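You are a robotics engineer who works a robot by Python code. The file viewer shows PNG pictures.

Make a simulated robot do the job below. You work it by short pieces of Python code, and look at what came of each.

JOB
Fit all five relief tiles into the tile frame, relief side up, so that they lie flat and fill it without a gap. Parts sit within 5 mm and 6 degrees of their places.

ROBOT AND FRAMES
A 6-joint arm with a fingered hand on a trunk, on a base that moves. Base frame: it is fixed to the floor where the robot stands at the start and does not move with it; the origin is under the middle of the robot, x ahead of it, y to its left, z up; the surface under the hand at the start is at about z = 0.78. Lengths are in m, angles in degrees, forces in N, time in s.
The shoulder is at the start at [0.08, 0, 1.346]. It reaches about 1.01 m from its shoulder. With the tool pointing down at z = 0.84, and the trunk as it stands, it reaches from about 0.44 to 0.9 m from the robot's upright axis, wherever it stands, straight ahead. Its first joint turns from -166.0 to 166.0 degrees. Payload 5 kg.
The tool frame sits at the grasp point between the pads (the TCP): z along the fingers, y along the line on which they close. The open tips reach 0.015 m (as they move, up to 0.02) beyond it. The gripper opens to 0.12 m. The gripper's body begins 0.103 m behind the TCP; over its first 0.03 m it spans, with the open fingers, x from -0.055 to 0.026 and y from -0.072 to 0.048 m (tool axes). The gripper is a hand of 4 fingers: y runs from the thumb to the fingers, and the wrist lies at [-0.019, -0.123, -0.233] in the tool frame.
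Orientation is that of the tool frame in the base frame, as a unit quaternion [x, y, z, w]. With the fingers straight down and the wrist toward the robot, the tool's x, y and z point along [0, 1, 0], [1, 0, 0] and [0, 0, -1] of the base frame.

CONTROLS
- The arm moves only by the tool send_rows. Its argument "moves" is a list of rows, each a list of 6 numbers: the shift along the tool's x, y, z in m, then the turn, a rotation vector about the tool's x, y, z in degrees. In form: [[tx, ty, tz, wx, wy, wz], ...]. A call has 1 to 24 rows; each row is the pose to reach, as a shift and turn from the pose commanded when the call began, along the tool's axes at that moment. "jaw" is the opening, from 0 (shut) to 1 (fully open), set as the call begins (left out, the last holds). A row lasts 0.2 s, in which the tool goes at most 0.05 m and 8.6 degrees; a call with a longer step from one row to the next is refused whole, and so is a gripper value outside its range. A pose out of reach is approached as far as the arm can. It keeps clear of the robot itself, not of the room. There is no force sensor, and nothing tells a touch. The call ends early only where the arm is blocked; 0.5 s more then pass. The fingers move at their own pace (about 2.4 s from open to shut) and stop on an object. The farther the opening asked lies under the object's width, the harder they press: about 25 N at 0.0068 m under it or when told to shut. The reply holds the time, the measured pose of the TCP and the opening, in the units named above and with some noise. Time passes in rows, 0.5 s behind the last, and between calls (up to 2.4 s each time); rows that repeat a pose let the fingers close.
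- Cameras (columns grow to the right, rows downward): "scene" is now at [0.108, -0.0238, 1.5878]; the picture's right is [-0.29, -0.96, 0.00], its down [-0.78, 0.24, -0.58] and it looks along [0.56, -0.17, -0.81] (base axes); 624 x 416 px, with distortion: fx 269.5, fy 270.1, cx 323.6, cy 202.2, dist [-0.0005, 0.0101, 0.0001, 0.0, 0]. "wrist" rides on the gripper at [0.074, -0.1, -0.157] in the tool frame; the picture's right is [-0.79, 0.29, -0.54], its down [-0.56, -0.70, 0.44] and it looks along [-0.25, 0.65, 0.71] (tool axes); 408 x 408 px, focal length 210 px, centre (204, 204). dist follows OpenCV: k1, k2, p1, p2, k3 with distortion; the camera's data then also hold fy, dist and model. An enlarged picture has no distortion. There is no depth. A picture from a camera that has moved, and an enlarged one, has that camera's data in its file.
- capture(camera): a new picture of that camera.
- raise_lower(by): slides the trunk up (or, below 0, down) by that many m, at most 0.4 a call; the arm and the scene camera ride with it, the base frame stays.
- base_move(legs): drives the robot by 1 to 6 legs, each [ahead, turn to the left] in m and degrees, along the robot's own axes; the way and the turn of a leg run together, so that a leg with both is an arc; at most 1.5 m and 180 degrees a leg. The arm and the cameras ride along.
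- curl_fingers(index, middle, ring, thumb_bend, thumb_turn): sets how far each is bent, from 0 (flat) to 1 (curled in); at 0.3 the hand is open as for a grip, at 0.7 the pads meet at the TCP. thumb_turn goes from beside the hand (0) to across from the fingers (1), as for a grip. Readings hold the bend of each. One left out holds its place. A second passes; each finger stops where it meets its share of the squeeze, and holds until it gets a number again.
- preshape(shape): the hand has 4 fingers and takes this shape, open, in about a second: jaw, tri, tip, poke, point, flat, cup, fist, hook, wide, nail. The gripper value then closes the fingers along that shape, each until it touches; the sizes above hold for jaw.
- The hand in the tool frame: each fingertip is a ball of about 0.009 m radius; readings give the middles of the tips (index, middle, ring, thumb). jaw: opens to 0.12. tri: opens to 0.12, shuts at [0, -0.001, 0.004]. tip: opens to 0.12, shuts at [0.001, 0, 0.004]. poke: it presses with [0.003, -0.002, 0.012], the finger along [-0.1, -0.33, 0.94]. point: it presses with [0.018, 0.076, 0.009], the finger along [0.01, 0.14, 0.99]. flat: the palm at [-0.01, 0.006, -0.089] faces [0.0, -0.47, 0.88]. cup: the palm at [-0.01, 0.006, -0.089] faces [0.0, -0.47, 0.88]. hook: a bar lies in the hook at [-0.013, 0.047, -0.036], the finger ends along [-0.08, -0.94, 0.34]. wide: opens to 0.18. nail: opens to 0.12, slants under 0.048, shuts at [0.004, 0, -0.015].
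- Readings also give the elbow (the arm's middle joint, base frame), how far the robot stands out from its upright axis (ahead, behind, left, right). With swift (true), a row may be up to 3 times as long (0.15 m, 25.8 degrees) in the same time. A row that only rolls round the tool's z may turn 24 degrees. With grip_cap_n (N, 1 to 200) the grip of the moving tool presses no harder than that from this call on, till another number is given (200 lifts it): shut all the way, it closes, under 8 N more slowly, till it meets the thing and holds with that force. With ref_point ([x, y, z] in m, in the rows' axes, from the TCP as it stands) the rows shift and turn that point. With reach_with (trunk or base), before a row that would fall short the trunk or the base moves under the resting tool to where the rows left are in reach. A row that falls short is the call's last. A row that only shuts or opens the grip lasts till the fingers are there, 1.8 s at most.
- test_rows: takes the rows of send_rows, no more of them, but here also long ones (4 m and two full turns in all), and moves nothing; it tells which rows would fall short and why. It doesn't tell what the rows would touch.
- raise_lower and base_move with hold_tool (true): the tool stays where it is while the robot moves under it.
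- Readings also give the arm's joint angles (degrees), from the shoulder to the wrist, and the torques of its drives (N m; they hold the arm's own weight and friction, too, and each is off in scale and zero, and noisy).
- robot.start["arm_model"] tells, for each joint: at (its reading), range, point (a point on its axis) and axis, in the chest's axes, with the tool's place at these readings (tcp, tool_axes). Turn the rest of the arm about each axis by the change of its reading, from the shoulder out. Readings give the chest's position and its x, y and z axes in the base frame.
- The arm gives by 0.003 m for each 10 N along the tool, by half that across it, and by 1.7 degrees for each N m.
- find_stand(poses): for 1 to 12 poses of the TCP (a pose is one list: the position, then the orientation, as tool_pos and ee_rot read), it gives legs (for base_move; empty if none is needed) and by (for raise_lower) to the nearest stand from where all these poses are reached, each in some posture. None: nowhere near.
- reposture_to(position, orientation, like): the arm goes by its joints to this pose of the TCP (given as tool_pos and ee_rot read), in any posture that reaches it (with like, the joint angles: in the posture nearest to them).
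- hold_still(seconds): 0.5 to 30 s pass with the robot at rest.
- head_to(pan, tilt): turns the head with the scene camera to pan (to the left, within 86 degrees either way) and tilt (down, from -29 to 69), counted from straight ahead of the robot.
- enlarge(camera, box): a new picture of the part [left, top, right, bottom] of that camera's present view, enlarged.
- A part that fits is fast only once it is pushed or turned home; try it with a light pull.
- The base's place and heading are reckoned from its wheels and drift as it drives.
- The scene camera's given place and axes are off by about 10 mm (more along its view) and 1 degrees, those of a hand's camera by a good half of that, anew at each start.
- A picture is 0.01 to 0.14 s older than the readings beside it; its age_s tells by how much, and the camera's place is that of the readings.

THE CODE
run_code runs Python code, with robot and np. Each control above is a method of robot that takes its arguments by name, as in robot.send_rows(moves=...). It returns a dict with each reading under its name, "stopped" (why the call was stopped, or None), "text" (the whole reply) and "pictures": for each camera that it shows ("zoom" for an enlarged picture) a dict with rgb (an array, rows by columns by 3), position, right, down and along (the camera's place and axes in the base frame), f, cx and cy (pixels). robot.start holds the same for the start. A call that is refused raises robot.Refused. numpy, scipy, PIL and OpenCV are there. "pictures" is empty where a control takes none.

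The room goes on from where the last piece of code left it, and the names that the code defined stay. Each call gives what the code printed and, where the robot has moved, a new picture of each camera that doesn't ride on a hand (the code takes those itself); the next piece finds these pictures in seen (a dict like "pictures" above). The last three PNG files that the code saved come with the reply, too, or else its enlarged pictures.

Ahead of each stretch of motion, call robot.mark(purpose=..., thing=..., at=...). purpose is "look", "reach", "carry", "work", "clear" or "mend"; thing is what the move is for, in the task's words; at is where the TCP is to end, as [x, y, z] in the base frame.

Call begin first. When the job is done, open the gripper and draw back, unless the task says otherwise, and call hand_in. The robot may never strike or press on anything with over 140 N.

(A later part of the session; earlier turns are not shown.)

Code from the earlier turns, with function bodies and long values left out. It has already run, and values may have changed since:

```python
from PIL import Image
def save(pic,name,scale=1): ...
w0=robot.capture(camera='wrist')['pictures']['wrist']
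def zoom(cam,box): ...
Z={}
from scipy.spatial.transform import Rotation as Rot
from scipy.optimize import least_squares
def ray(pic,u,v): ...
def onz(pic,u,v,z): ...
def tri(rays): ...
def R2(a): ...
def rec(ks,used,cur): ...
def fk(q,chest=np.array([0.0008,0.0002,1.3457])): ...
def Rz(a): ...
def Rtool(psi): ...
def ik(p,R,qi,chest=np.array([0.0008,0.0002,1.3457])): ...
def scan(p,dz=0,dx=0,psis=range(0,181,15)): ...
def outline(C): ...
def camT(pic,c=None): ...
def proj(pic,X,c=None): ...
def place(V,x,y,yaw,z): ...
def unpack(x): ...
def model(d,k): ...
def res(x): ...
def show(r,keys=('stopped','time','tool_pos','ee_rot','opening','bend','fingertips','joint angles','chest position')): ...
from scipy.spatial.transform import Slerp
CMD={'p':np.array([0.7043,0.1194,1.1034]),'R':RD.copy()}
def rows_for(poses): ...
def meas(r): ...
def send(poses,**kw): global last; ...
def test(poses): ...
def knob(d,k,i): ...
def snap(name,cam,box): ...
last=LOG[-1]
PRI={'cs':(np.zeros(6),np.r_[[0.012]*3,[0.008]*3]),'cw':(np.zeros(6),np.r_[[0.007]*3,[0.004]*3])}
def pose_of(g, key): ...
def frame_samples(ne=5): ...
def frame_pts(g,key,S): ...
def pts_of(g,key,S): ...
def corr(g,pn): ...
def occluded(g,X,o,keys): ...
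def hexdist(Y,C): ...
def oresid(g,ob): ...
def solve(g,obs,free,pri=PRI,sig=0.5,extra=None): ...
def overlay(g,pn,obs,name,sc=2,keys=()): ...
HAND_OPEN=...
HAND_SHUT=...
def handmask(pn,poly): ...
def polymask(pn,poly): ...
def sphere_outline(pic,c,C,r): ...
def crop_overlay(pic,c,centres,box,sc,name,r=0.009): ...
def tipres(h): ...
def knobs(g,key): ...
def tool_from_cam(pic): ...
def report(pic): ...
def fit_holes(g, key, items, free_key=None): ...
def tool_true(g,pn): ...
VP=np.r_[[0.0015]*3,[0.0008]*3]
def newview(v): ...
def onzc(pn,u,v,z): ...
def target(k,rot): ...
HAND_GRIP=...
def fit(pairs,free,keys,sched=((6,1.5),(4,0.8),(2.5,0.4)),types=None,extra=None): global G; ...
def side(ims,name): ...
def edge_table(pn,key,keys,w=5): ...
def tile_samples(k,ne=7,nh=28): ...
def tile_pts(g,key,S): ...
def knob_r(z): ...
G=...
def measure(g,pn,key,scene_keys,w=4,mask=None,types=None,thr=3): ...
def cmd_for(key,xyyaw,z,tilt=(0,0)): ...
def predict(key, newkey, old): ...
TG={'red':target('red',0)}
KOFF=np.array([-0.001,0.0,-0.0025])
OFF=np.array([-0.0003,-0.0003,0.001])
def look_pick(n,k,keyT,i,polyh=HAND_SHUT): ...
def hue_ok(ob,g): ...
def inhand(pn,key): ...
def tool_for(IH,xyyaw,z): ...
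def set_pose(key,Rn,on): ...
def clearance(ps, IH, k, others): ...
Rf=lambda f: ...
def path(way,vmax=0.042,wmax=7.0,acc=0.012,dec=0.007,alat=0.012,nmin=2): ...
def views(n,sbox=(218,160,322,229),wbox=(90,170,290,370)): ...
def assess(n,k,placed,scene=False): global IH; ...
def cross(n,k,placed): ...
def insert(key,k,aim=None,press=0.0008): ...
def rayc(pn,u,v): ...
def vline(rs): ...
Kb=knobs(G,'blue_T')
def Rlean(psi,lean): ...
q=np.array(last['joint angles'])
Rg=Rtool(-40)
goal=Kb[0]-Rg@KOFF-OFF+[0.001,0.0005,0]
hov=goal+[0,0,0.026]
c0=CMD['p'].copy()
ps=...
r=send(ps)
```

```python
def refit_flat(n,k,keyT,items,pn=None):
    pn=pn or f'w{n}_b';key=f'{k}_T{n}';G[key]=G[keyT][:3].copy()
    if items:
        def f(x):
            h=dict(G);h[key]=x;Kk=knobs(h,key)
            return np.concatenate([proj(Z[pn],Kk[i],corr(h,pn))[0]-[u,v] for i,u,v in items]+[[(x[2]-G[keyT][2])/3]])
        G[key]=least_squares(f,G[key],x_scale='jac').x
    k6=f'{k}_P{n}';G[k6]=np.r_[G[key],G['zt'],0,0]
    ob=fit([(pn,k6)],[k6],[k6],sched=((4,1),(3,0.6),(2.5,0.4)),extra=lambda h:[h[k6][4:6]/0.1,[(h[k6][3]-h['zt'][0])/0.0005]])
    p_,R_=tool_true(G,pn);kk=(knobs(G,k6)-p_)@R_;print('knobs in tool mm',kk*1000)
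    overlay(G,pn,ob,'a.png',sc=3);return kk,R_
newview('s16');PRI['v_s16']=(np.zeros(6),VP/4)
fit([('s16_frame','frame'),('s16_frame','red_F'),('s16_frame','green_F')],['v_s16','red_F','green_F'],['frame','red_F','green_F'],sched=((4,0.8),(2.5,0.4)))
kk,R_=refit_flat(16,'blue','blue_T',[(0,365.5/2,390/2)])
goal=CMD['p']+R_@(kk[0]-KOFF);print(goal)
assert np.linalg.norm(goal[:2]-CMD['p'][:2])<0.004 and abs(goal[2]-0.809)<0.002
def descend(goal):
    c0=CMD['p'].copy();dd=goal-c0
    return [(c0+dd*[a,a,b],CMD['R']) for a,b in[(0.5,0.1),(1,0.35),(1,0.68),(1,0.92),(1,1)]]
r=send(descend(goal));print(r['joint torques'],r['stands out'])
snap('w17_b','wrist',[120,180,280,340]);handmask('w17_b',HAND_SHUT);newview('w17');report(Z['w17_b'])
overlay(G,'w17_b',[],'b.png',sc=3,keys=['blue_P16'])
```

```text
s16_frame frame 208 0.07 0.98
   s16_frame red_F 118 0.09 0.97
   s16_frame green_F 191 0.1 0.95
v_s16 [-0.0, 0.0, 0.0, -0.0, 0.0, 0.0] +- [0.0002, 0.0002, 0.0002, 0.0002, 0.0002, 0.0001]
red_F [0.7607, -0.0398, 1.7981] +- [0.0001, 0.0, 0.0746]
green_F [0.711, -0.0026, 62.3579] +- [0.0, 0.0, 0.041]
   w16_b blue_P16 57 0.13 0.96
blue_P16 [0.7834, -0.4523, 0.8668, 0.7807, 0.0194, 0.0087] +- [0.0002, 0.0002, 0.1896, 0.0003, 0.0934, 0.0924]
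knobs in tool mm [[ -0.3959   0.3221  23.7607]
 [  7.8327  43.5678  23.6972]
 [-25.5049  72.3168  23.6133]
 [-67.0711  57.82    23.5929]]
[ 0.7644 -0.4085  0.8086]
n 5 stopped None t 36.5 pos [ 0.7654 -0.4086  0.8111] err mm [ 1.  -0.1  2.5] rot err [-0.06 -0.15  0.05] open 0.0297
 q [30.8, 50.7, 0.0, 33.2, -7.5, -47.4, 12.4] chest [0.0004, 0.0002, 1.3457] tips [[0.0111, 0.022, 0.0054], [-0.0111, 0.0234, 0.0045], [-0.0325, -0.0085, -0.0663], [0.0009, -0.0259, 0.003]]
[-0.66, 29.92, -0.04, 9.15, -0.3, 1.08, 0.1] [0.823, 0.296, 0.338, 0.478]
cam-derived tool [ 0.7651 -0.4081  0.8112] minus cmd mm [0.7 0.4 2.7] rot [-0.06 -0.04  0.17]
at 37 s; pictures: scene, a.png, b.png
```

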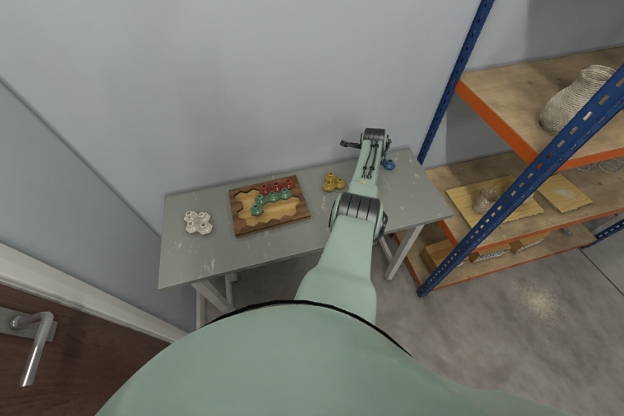

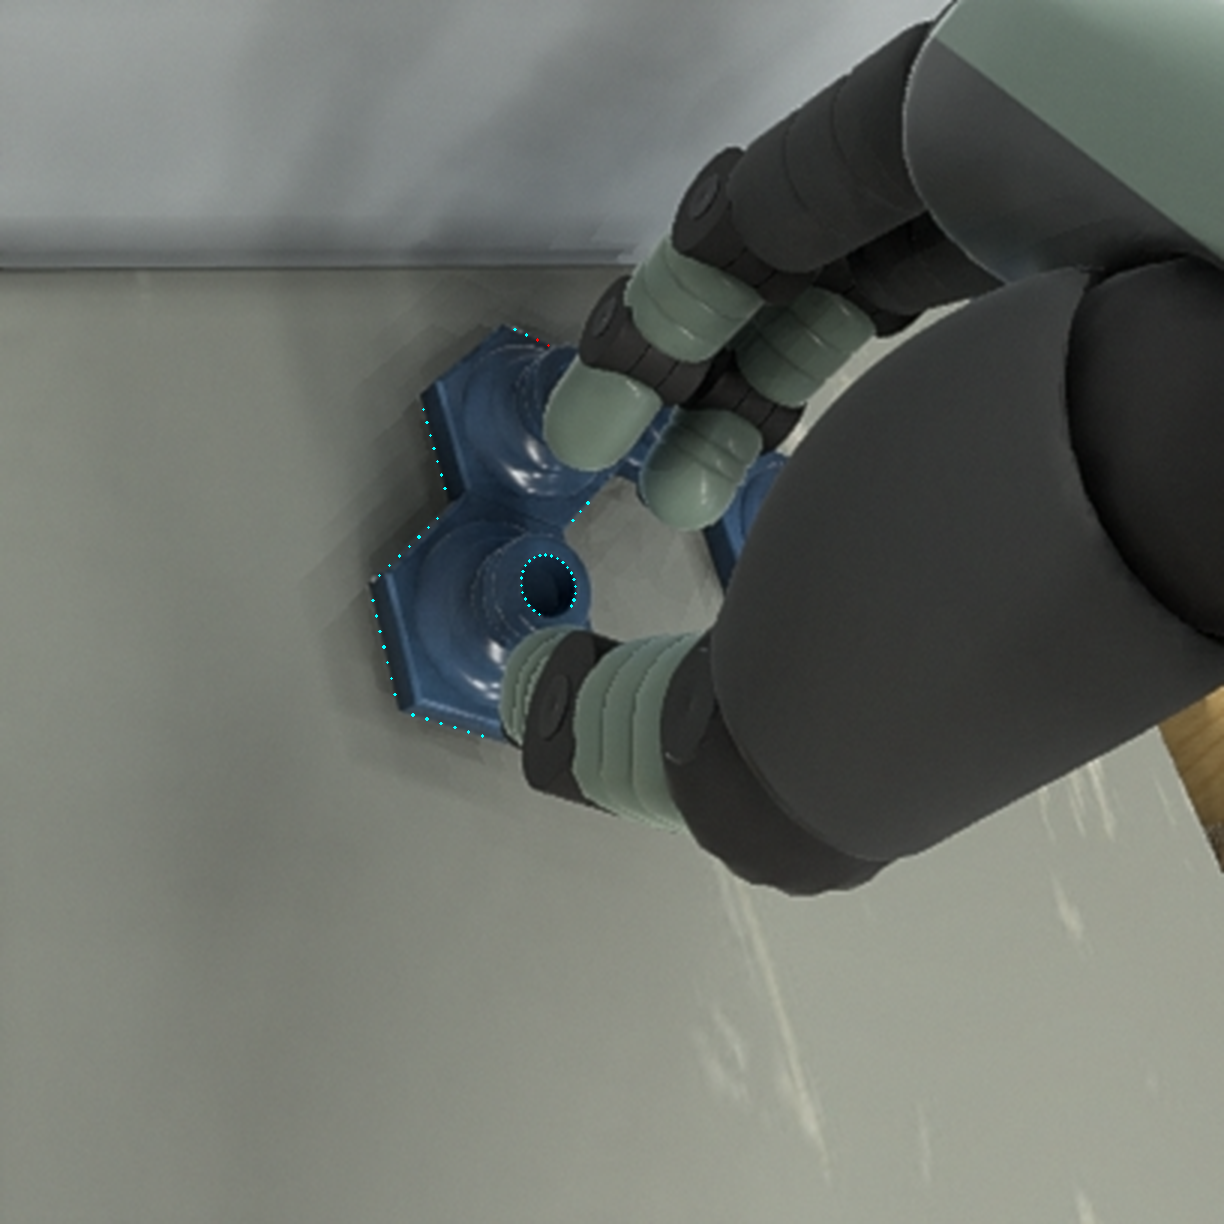

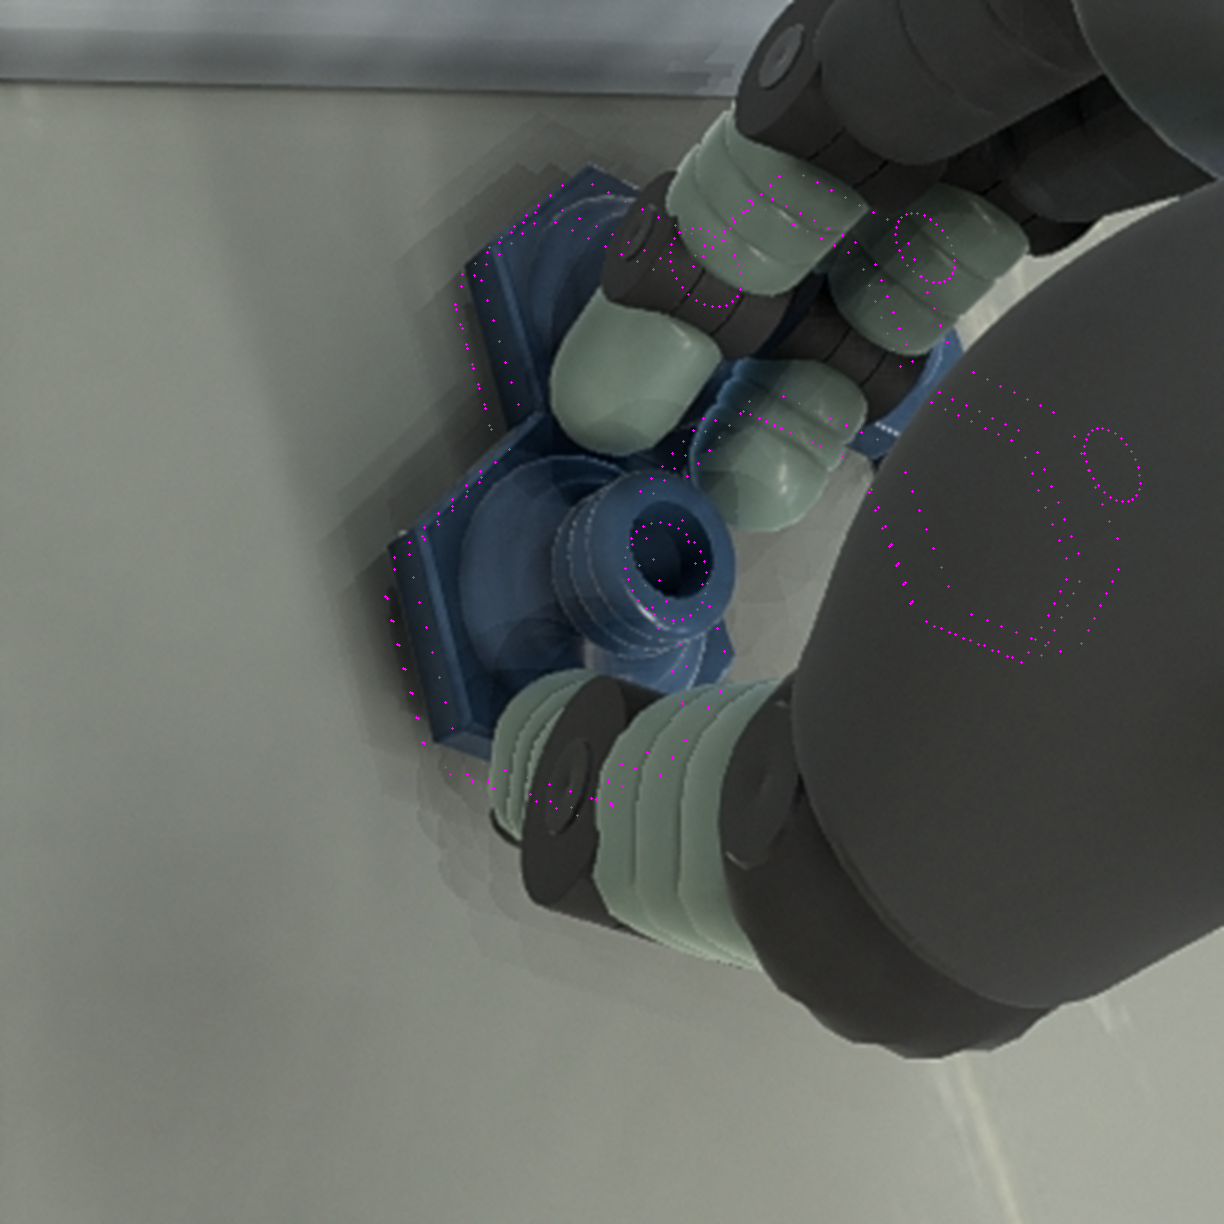

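```python
r=send([(CMD['p'],CMD['R'])],jaw=0,grip_cap_n=18)
c0=CMD['p'].copy();pe=np.array([0.61,-0.365,c0[2]])
ps=path([(c0+[-0.025,0.0,0.002],Rtool(-38)),(c0+[-0.085,0.012,0.0025],Rtool(-13)),(pe+[0.012,-0.004,0.002],Rtool(16)),(pe+[0,0,0.0003],Rtool(20))],vmax=0.022,wmax=6,acc=0.006,dec=0.005)
# swept outline of the tile against wall and yellow
Kb=knobs(G,'blue_P16');rel=(Kb-Kb[0])@Rg
Ky=knobs(G,'yellow_T');mx=[];my=[]
for p,R in ps:
    X=rel@R.T+p;mx.append(X[:,0].max()+0.025);my.append(np.linalg.norm(X[:,None,:2]-Ky[None,:,:2],axis=2).min()-0.05)
print(len(ps),max(mx),min(my));assert max(mx)<0.832 and min(my)>0.015
test(ps)
robot.mark(purpose='carry',thing='blue relief tile',at=pe.tolist())
r=send(ps);print(r['joint torques'])
snap('w18_b','wrist',[90,150,320,380]);handmask('w18_b',HAND_GRIP);newview('w18');report(Z['w18_b'])
X=rel@CMD['R'].T+CMD['p']+CMD['R']@KOFF
G['blue_M']=np.r_[X.mean(0)[:2],G['blue_P16'][2]+60,G['zt'],0,0]
overlay(G,'w18_b',[],'a.png',sc=3,keys=['blue_M'])
snap('s18_b','scene',[315,165,419,234]);overlay(G,'s18_b',[],'b.png',sc=2,keys=['blue_M'])
```

```text
n 1 stopped None t 38.2 pos [ 0.765  -0.4084  0.8096] err mm [0.6 0.1 1. ] rot err [-0.1  -0.05 -0.1 ] open 0.0164
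 q [30.8, 50.7, 0.0, 33.0, -7.7, -47.2, 12.6] chest [0.0007, -0.0, 1.3457] tips [[0.0111, 0.0157, 0.0039], [-0.0103, 0.017, 0.0028], [-0.0333, -0.0079, -0.0717], [0.0006, -0.0154, 0.0026]]
15 0.8257934664823637 0.04781314300547866
every row is in reach
fingertips at the last pose, as now bent (base frame): [[0.62, -0.349, 0.806], [0.63, -0.37, 0.807], [0.614, -0.399, 0.882], [0.596, -0.37, 0.807]]
n 15 stopped None t 41.5 pos [ 0.6101 -0.3672  0.8098] err mm [ 0.1 -2.2  0.9] rot err [-0.08 -0.51 -0.05] open 0.0163
 q [45.4, 33.3, 0.0, 65.8, 33.7, -82.7, -65.0] chest [0.0005, 0.0001, 1.3457] tips [[0.0111, 0.0151, 0.0038], [-0.0103, 0.017, 0.0028], [-0.0328, -0.0051, -0.0785], [0.0006, -0.0154, 0.0026]]
[0.15, 23.64, 0.0, 7.93, 0.98, -0.1, 0.03]
cam-derived tool [ 0.6092 -0.3663  0.8109] minus cmd mm [-0.8 -1.3  2. ] rot [-0.16 -0.51  0.04]
at 42 s; pictures: scene, a.png, b.png
```

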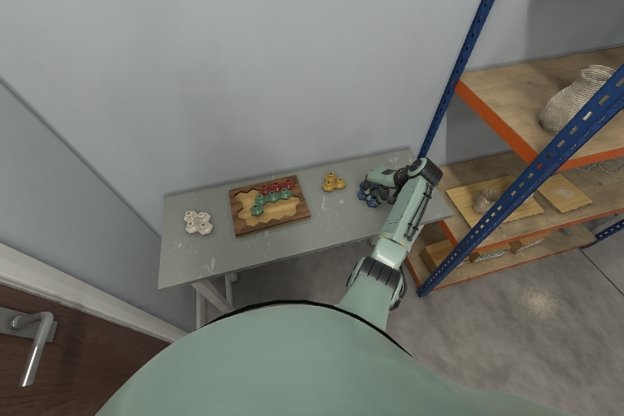

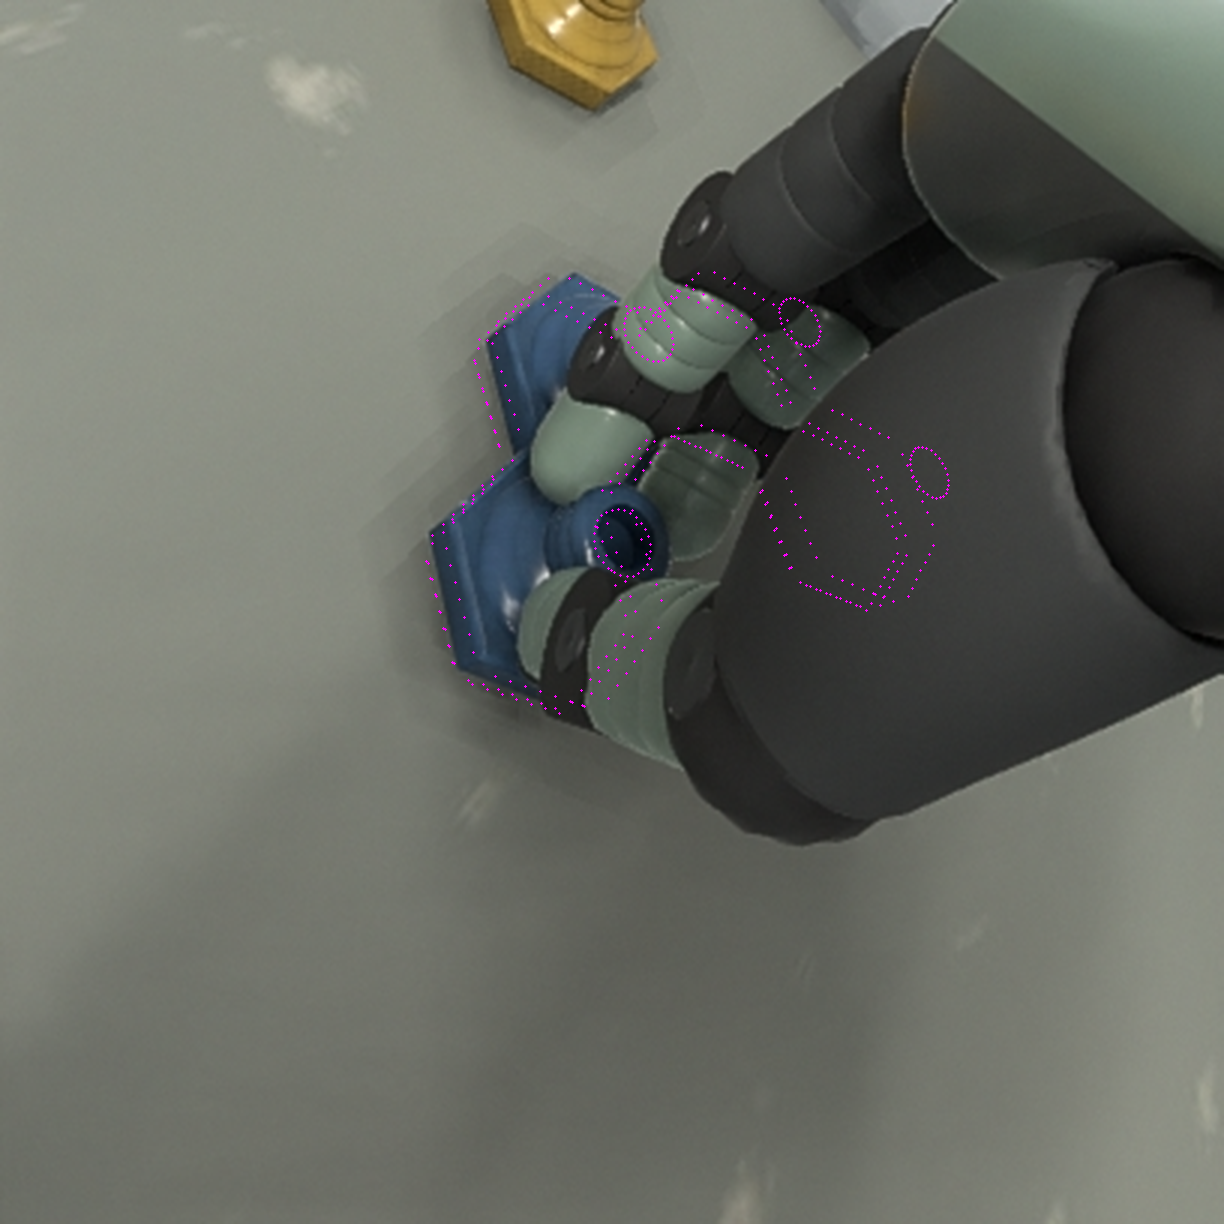

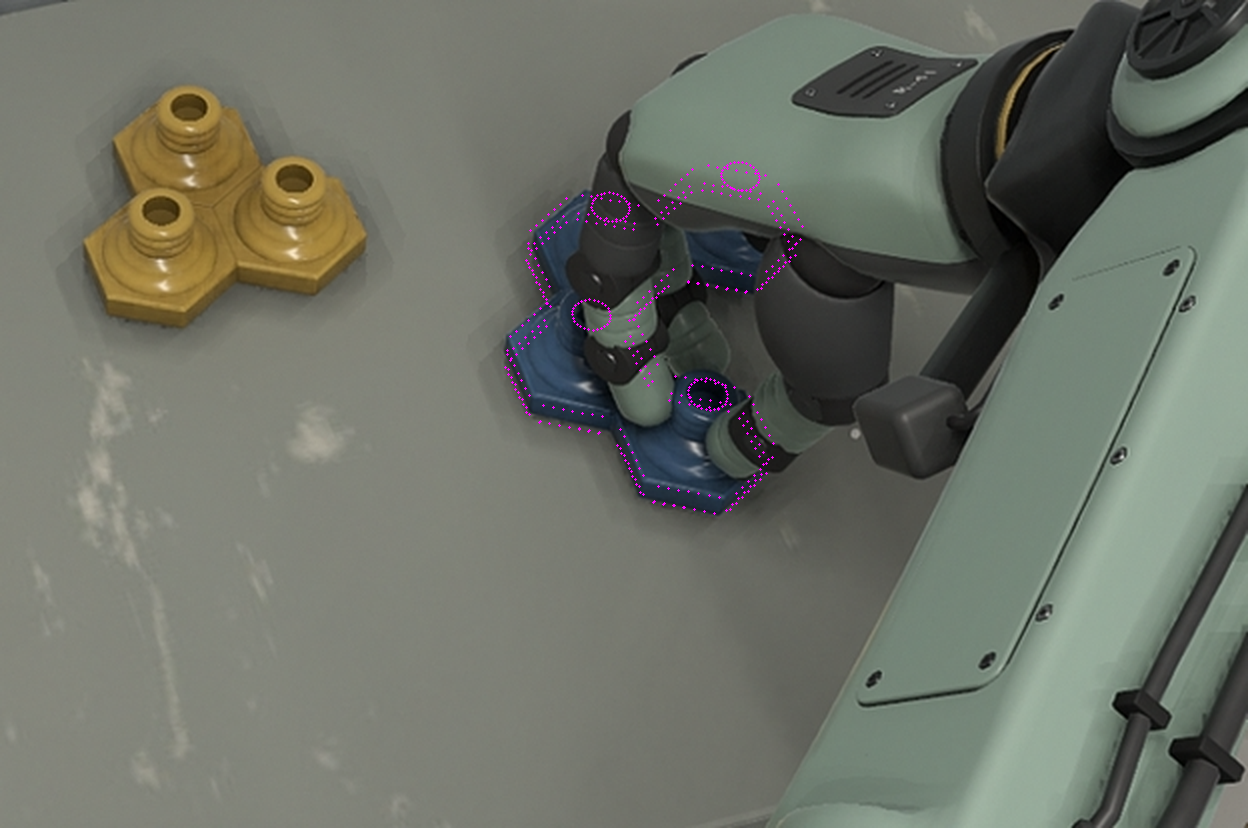

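```python
G['blue_Tm']=G['blue_M'][:3].copy()
polymask('s18_b',[(565,270),(600,120),(780,0),(1248,0),(1248,828),(760,828),(900,490),(720,485),(700,420),(640,435),(580,350)])
fit([('s18_b','blue_Tm')],['blue_Tm'],['blue_Tm'],sched=((4,1),(3,0.6),(2.5,0.4)))
Kb=knobs(G,'blue_Tm');print(Kb)
dv=Kb[3]-Kb[1];psi2=np.degrees(np.arctan2(dv[1],dv[0]));Rg=Rtool(psi2);print(psi2)
KOFF2=np.array([-0.0008,0.0008,-0.003])
goal=(Kb[1]+Kb[3])/2-Rg@KOFF2-OFF;hov=goal+[0,0,0.027]
c0=CMD['p'].copy();R0=CMD['R'].copy()
robot.mark(purpose='clear',thing='blue relief tile',at=(c0+[0,0,0.03]).tolist())
r=send([(c0+[0,0,h],R0) for h in(0,0,0.002,0.010,0.021,0.029)],jaw=0.205)
robot.mark(purpose='reach',thing='blue relief tile',at=goal.tolist())
sl=Slerp([0,1],Rot.from_matrix([R0,Rg]))
ps=path([((CMD['p']+hov)/2+[0,0,0.005],Rf(0.5)),(hov,Rg)],wmax=8.3,acc=0.02,dec=0.015);print(len(ps))
r=send(ps,jaw=0.87)
snap('w19_b','wrist',[90,150,320,380]);handmask('w19_b',HAND_OPEN);newview('w19');report(Z['w19_b'])
overlay(G,'w19_b',[],'a.png',sc=3,keys=['blue_Tm'])
snap('s19_b','scene',[315,165,419,234]);overlay(G,'s19_b',[],'b.png',sc=2,keys=['blue_Tm'])
```

```text
s18_b blue_Tm 54 0.15 0.98
blue_Tm [0.658, -0.3724, 57.9987] +- [0.0001, 0.0001, 0.0929]
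[[ 0.6106 -0.3653  0.8123]
 [ 0.6494 -0.3446  0.8123]
 [ 0.6868 -0.3679  0.8123]
 [ 0.6852 -0.4119  0.8123]]
-62.00131199265416
n 6 stopped None t 43.7 pos [ 0.6096 -0.3651  0.8383] err mm [-0.4 -0.1  0.4] rot err [-0.07 -0.09  0.04] open 0.0243
 q [45.3, 33.8, 0.0, 69.7, 33.2, -86.7, -62.3] chest [0.0007, -0.0001, 1.3457] tips [[0.0105, 0.0209, 0.0059], [-0.0118, 0.0206, 0.004], [-0.0328, -0.0083, -0.0655], [0.0002, -0.0215, 0.0039]]
13
n 13 stopped None t 46.6 pos [ 0.6682 -0.3765  0.8356] err mm [0.2 0.4 0.3] rot err [ 0.11  0.03 -0.23] open 0.1059
 q [28.4, 31.3, 0.0, 73.7, -20.2, -73.9, 33.9] chest [0.0008, -0.0002, 1.3457] tips [[0.0113, 0.0611, 0.0048], [-0.0113, 0.0599, 0.0044], [-0.0328, -0.0083, -0.0655], [0.0001, -0.0621, 0.0043]]
cam-derived tool [ 0.669 -0.377  0.837] minus cmd mm [ 1.1 -0.1  1.7] rot [ 0.06 -0.22 -0.1 ]
at 47 s; pictures: scene, a.png, b.png
```

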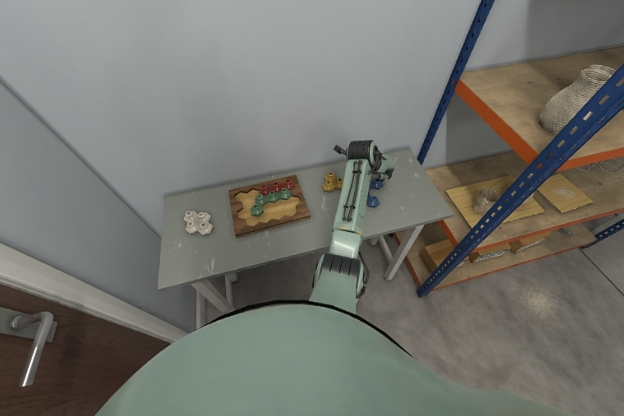

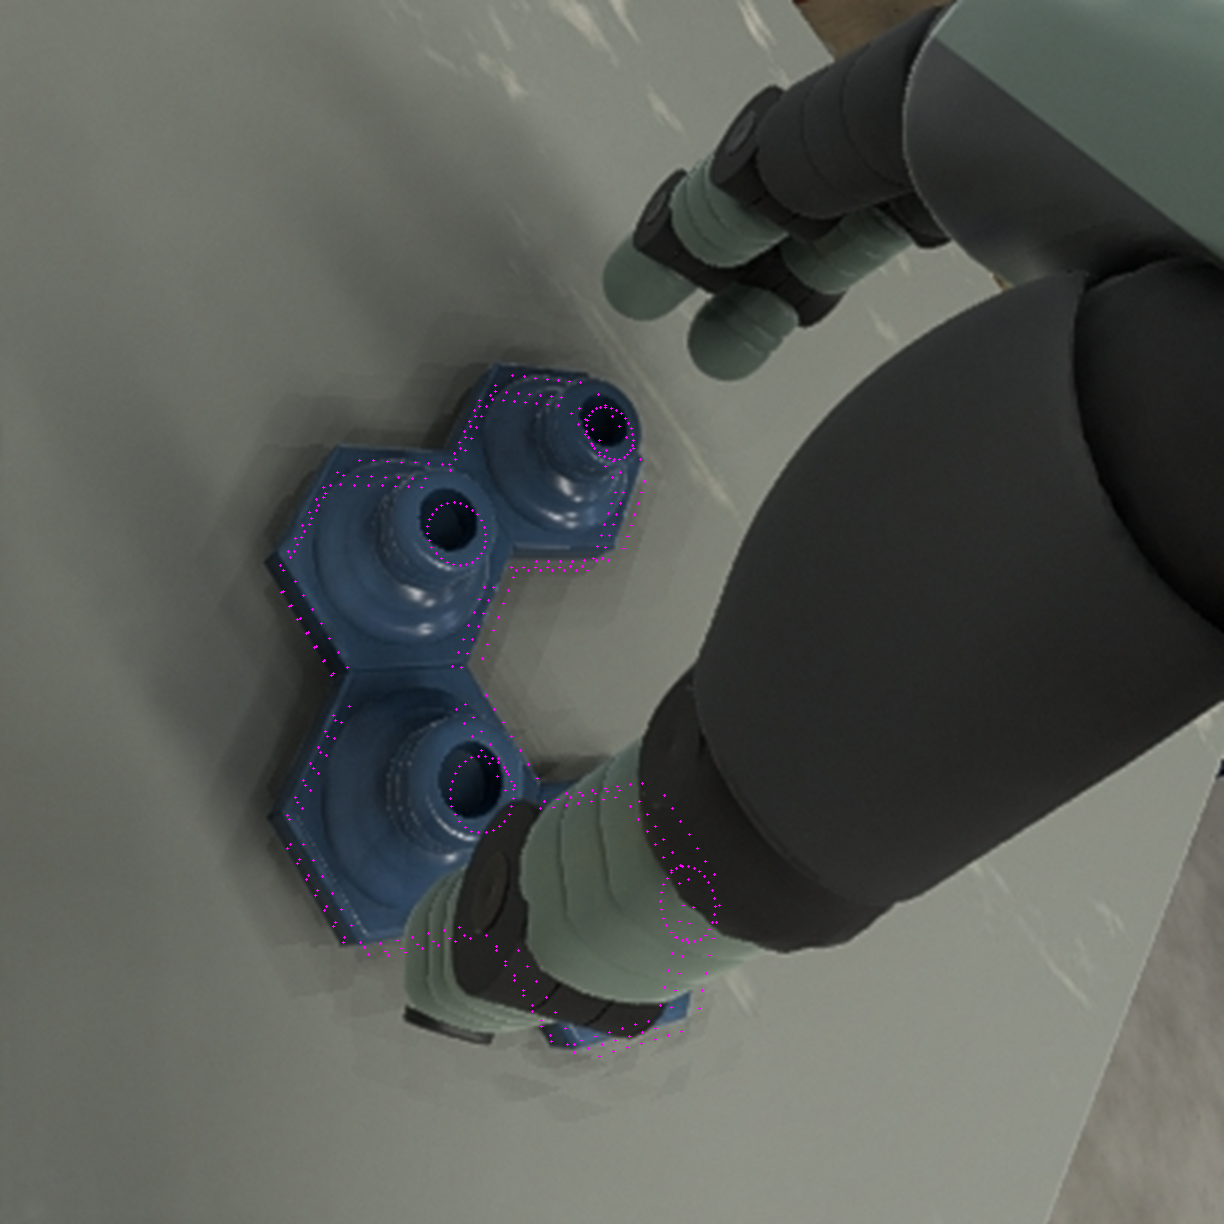

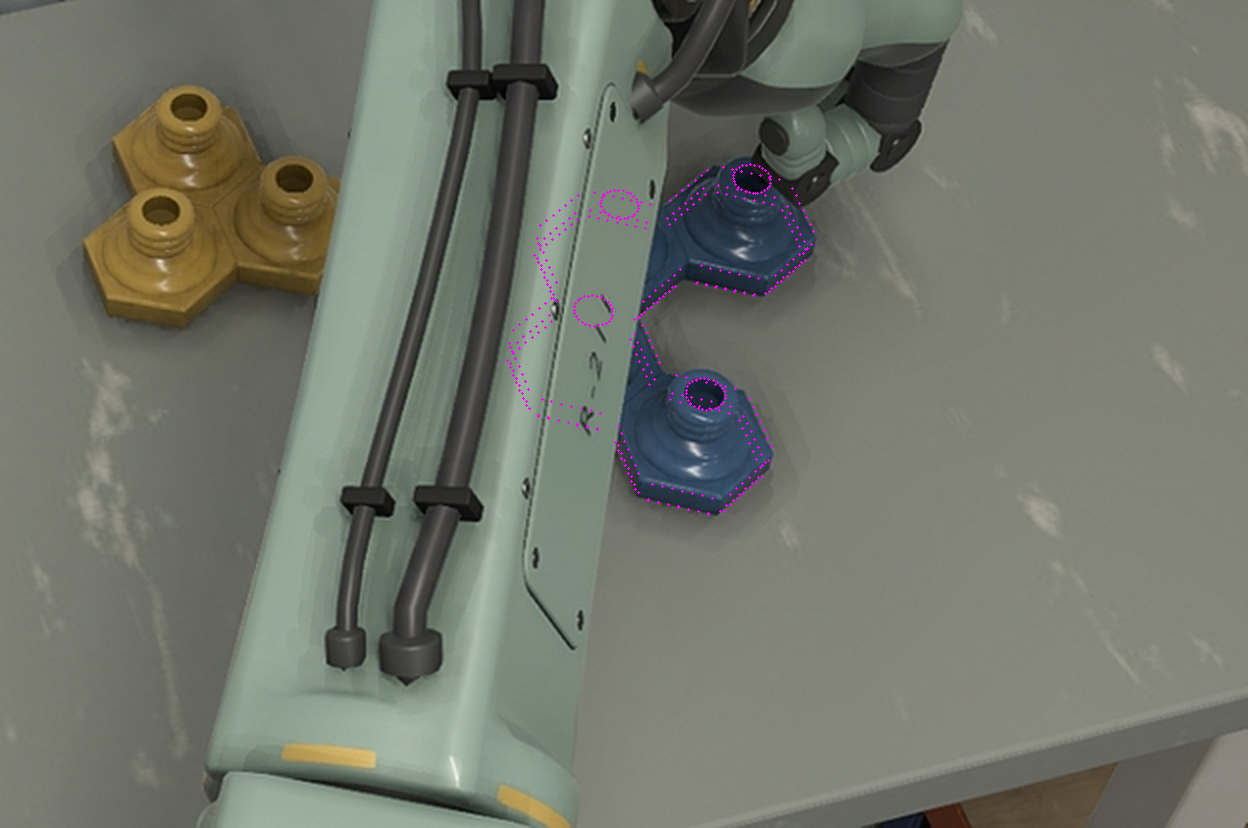

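```python
HAND_WIDE=np.array([(595,280),(625,225),(675,160),(765,80),(940,-5),(1700,0),(1700,1100),(1224,720),(900,910),(780,965),(665,1045),(490,1050),(398,1025),(398,935),(440,875),(510,792),(545,800),(635,735),(690,660),(730,520),(790,420),(730,388),(680,350),(630,325)])/5.322+[90,150]
handmask('w19_b',HAND_WIDE)
kk,R_=refit_flat(19,'blue','blue_Tm',[(1,472/3,780/3),(2,448/3,520/3),(3,605/3,420/3)])
dv=kk[3]-kk[1];dpsi=np.degrees(np.arctan2(dv[0],dv[1]));print('turn',dpsi)
goal=CMD['p']+R_@((kk[1]+kk[3])/2-KOFF2);print(goal)
assert np.linalg.norm(goal[:2]-CMD['p'][:2])<0.004 and abs(goal[2]-0.8085)<0.002 and abs(dpsi)<2
Rg=Rtool(psi2+dpsi)
r=send([(p,Rg) for p,R in descend(goal)])
snap('w20_b','wrist',[90,150,320,380]);handmask('w20_b',HAND_WIDE);newview('w20');report(Z['w20_b'])
kk,R_=refit_flat(20,'blue','blue_P19',[])
```

```text
w19_b blue_P19 157 0.19 0.93
blue_P19 [0.6611, -0.3719, 57.696, 0.7816, 0.0343, -0.0759] +- [0.0, 0.0001, 0.0589, 0.0002, 0.0713, 0.0811]
knobs in tool mm [[-43.2178 -36.995   23.7212]
 [  0.8034 -36.8406  23.8275]
 [ 22.6803   1.3602  23.9124]
 [  0.536   39.4066  23.8909]]
turn -0.20097349017352298
[ 0.6696 -0.3766  0.8085]
n 5 stopped None t 47.9 pos [ 0.6706 -0.3766  0.8095] err mm [1. 0. 1.] rot err [ 0.03 -0.11  0.33] open 0.1059
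 q [28.3, 31.1, 0.0, 69.4, -20.8, -69.7, 35.5] chest [0.0007, -0.0, 1.3457] tips [[0.0113, 0.0611, 0.0048], [-0.0113, 0.0599, 0.0044], [-0.0328, -0.0083, -0.0655], [0.0001, -0.0621, 0.0043]]
cam-derived tool [ 0.6704 -0.3762  0.8083] minus cmd mm [ 0.8  0.4 -0.1] rot [ 0.01 -0.09  0.24]
   w20_b blue_P20 144 0.21 0.94
blue_P20 [0.6601, -0.3711, 57.7567, 0.7805, 0.0395, 0.0041] +- [0.0, 0.0001, 0.0587, 0.0001, 0.0691, 0.0659]
knobs in tool mm [[-45.0875 -38.1244  -3.775 ]
 [ -1.0665 -37.9053  -3.7212]
 [ 20.7543   0.3276  -3.6497]
 [ -1.446   38.3414  -3.6319]]
at 48 s; pictures: scene, a.png
```

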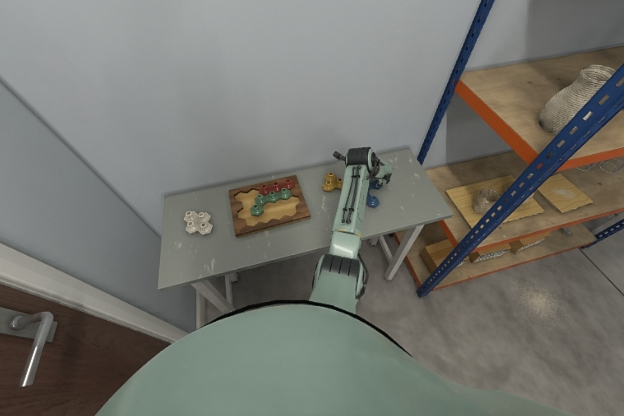

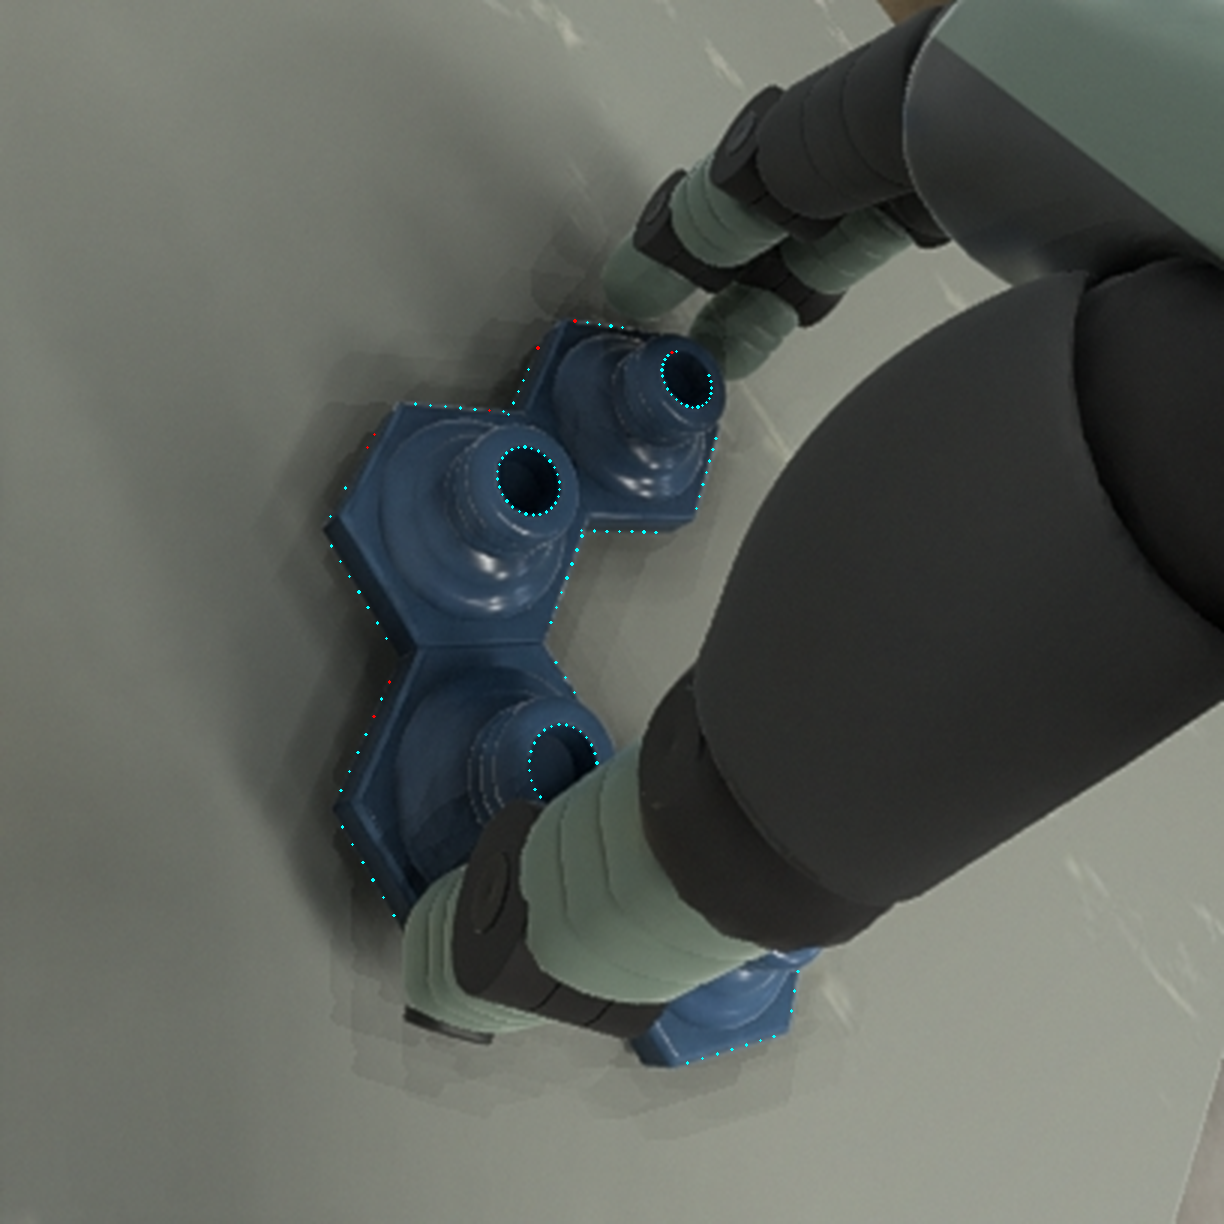

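```python
r=send([(CMD['p'],CMD['R'])],jaw=0,grip_cap_n=14)
assert 0.08<r['opening']<0.097
TG['blue']=target('blue',180);print(TG)
robot.mark(purpose='carry',thing='blue relief tile',at=[0.664,0.034,0.821])
IH=inhand('w20_b','blue_P20');c0=CMD['p'].copy()
r=send([(c0+[0,0,h],Rg) for h in(0.003,0.010,0.019,0.024,0.025)])
snap('w21_b','wrist',[90,150,320,380]);newview('w21');report(Z['w21_b'])
p_,R_=tool_true(G,'w21_b');set_pose('blue_L',R_@IH[0],p_+R_@IH[1])
overlay(G,'w21_b',[],'a.png',sc=3,keys=['blue_L'])
snap('s21_b','scene',[315,165,419,234]);overlay(G,'s21_b',[],'b.png',sc=2,keys=['blue_L'])
```

```text
n 1 stopped None t 49.2 pos [ 0.6708 -0.3773  0.8087] err mm [ 1.2 -0.7  0.2] rot err [-0.2  -0.17  0.11] open 0.089
 q [28.3, 31.0, 0.0, 69.6, -20.9, -69.6, 35.6] chest [0.0005, 0.0003, 1.3457] tips [[0.0111, 0.0492, 0.0048], [-0.0118, 0.0542, 0.005], [-0.0325, -0.0077, -0.0679], [0.0006, -0.0535, 0.0044]]
{'red': array([ 0.7602, -0.0398,  1.8162]), 'green': array([ 0.7113, -0.0028, 61.8162]), 'blue': array([  0.6621,   0.0452, 181.8162])}
n 5 stopped None t 50.7 pos [ 0.6706 -0.3773  0.8341] err mm [ 1.  -0.7  0.6] rot err [-0.11 -0.03  0.11] open 0.0867
 q [28.3, 31.5, 0.0, 73.1, -20.3, -73.4, 34.0] chest [0.001, -0.0002, 1.3457] tips [[0.0121, 0.0495, 0.0047], [-0.0122, 0.0533, 0.0055], [-0.0333, -0.0048, -0.0766], [0.0006, -0.0535, 0.0044]]
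cam-derived tool [ 0.6697 -0.3771  0.8338] minus cmd mm [ 0.1 -0.5  0.3] rot [ 0.02 -0.15  0.22]
at 51 s; pictures: scene, a.png, b.png
```

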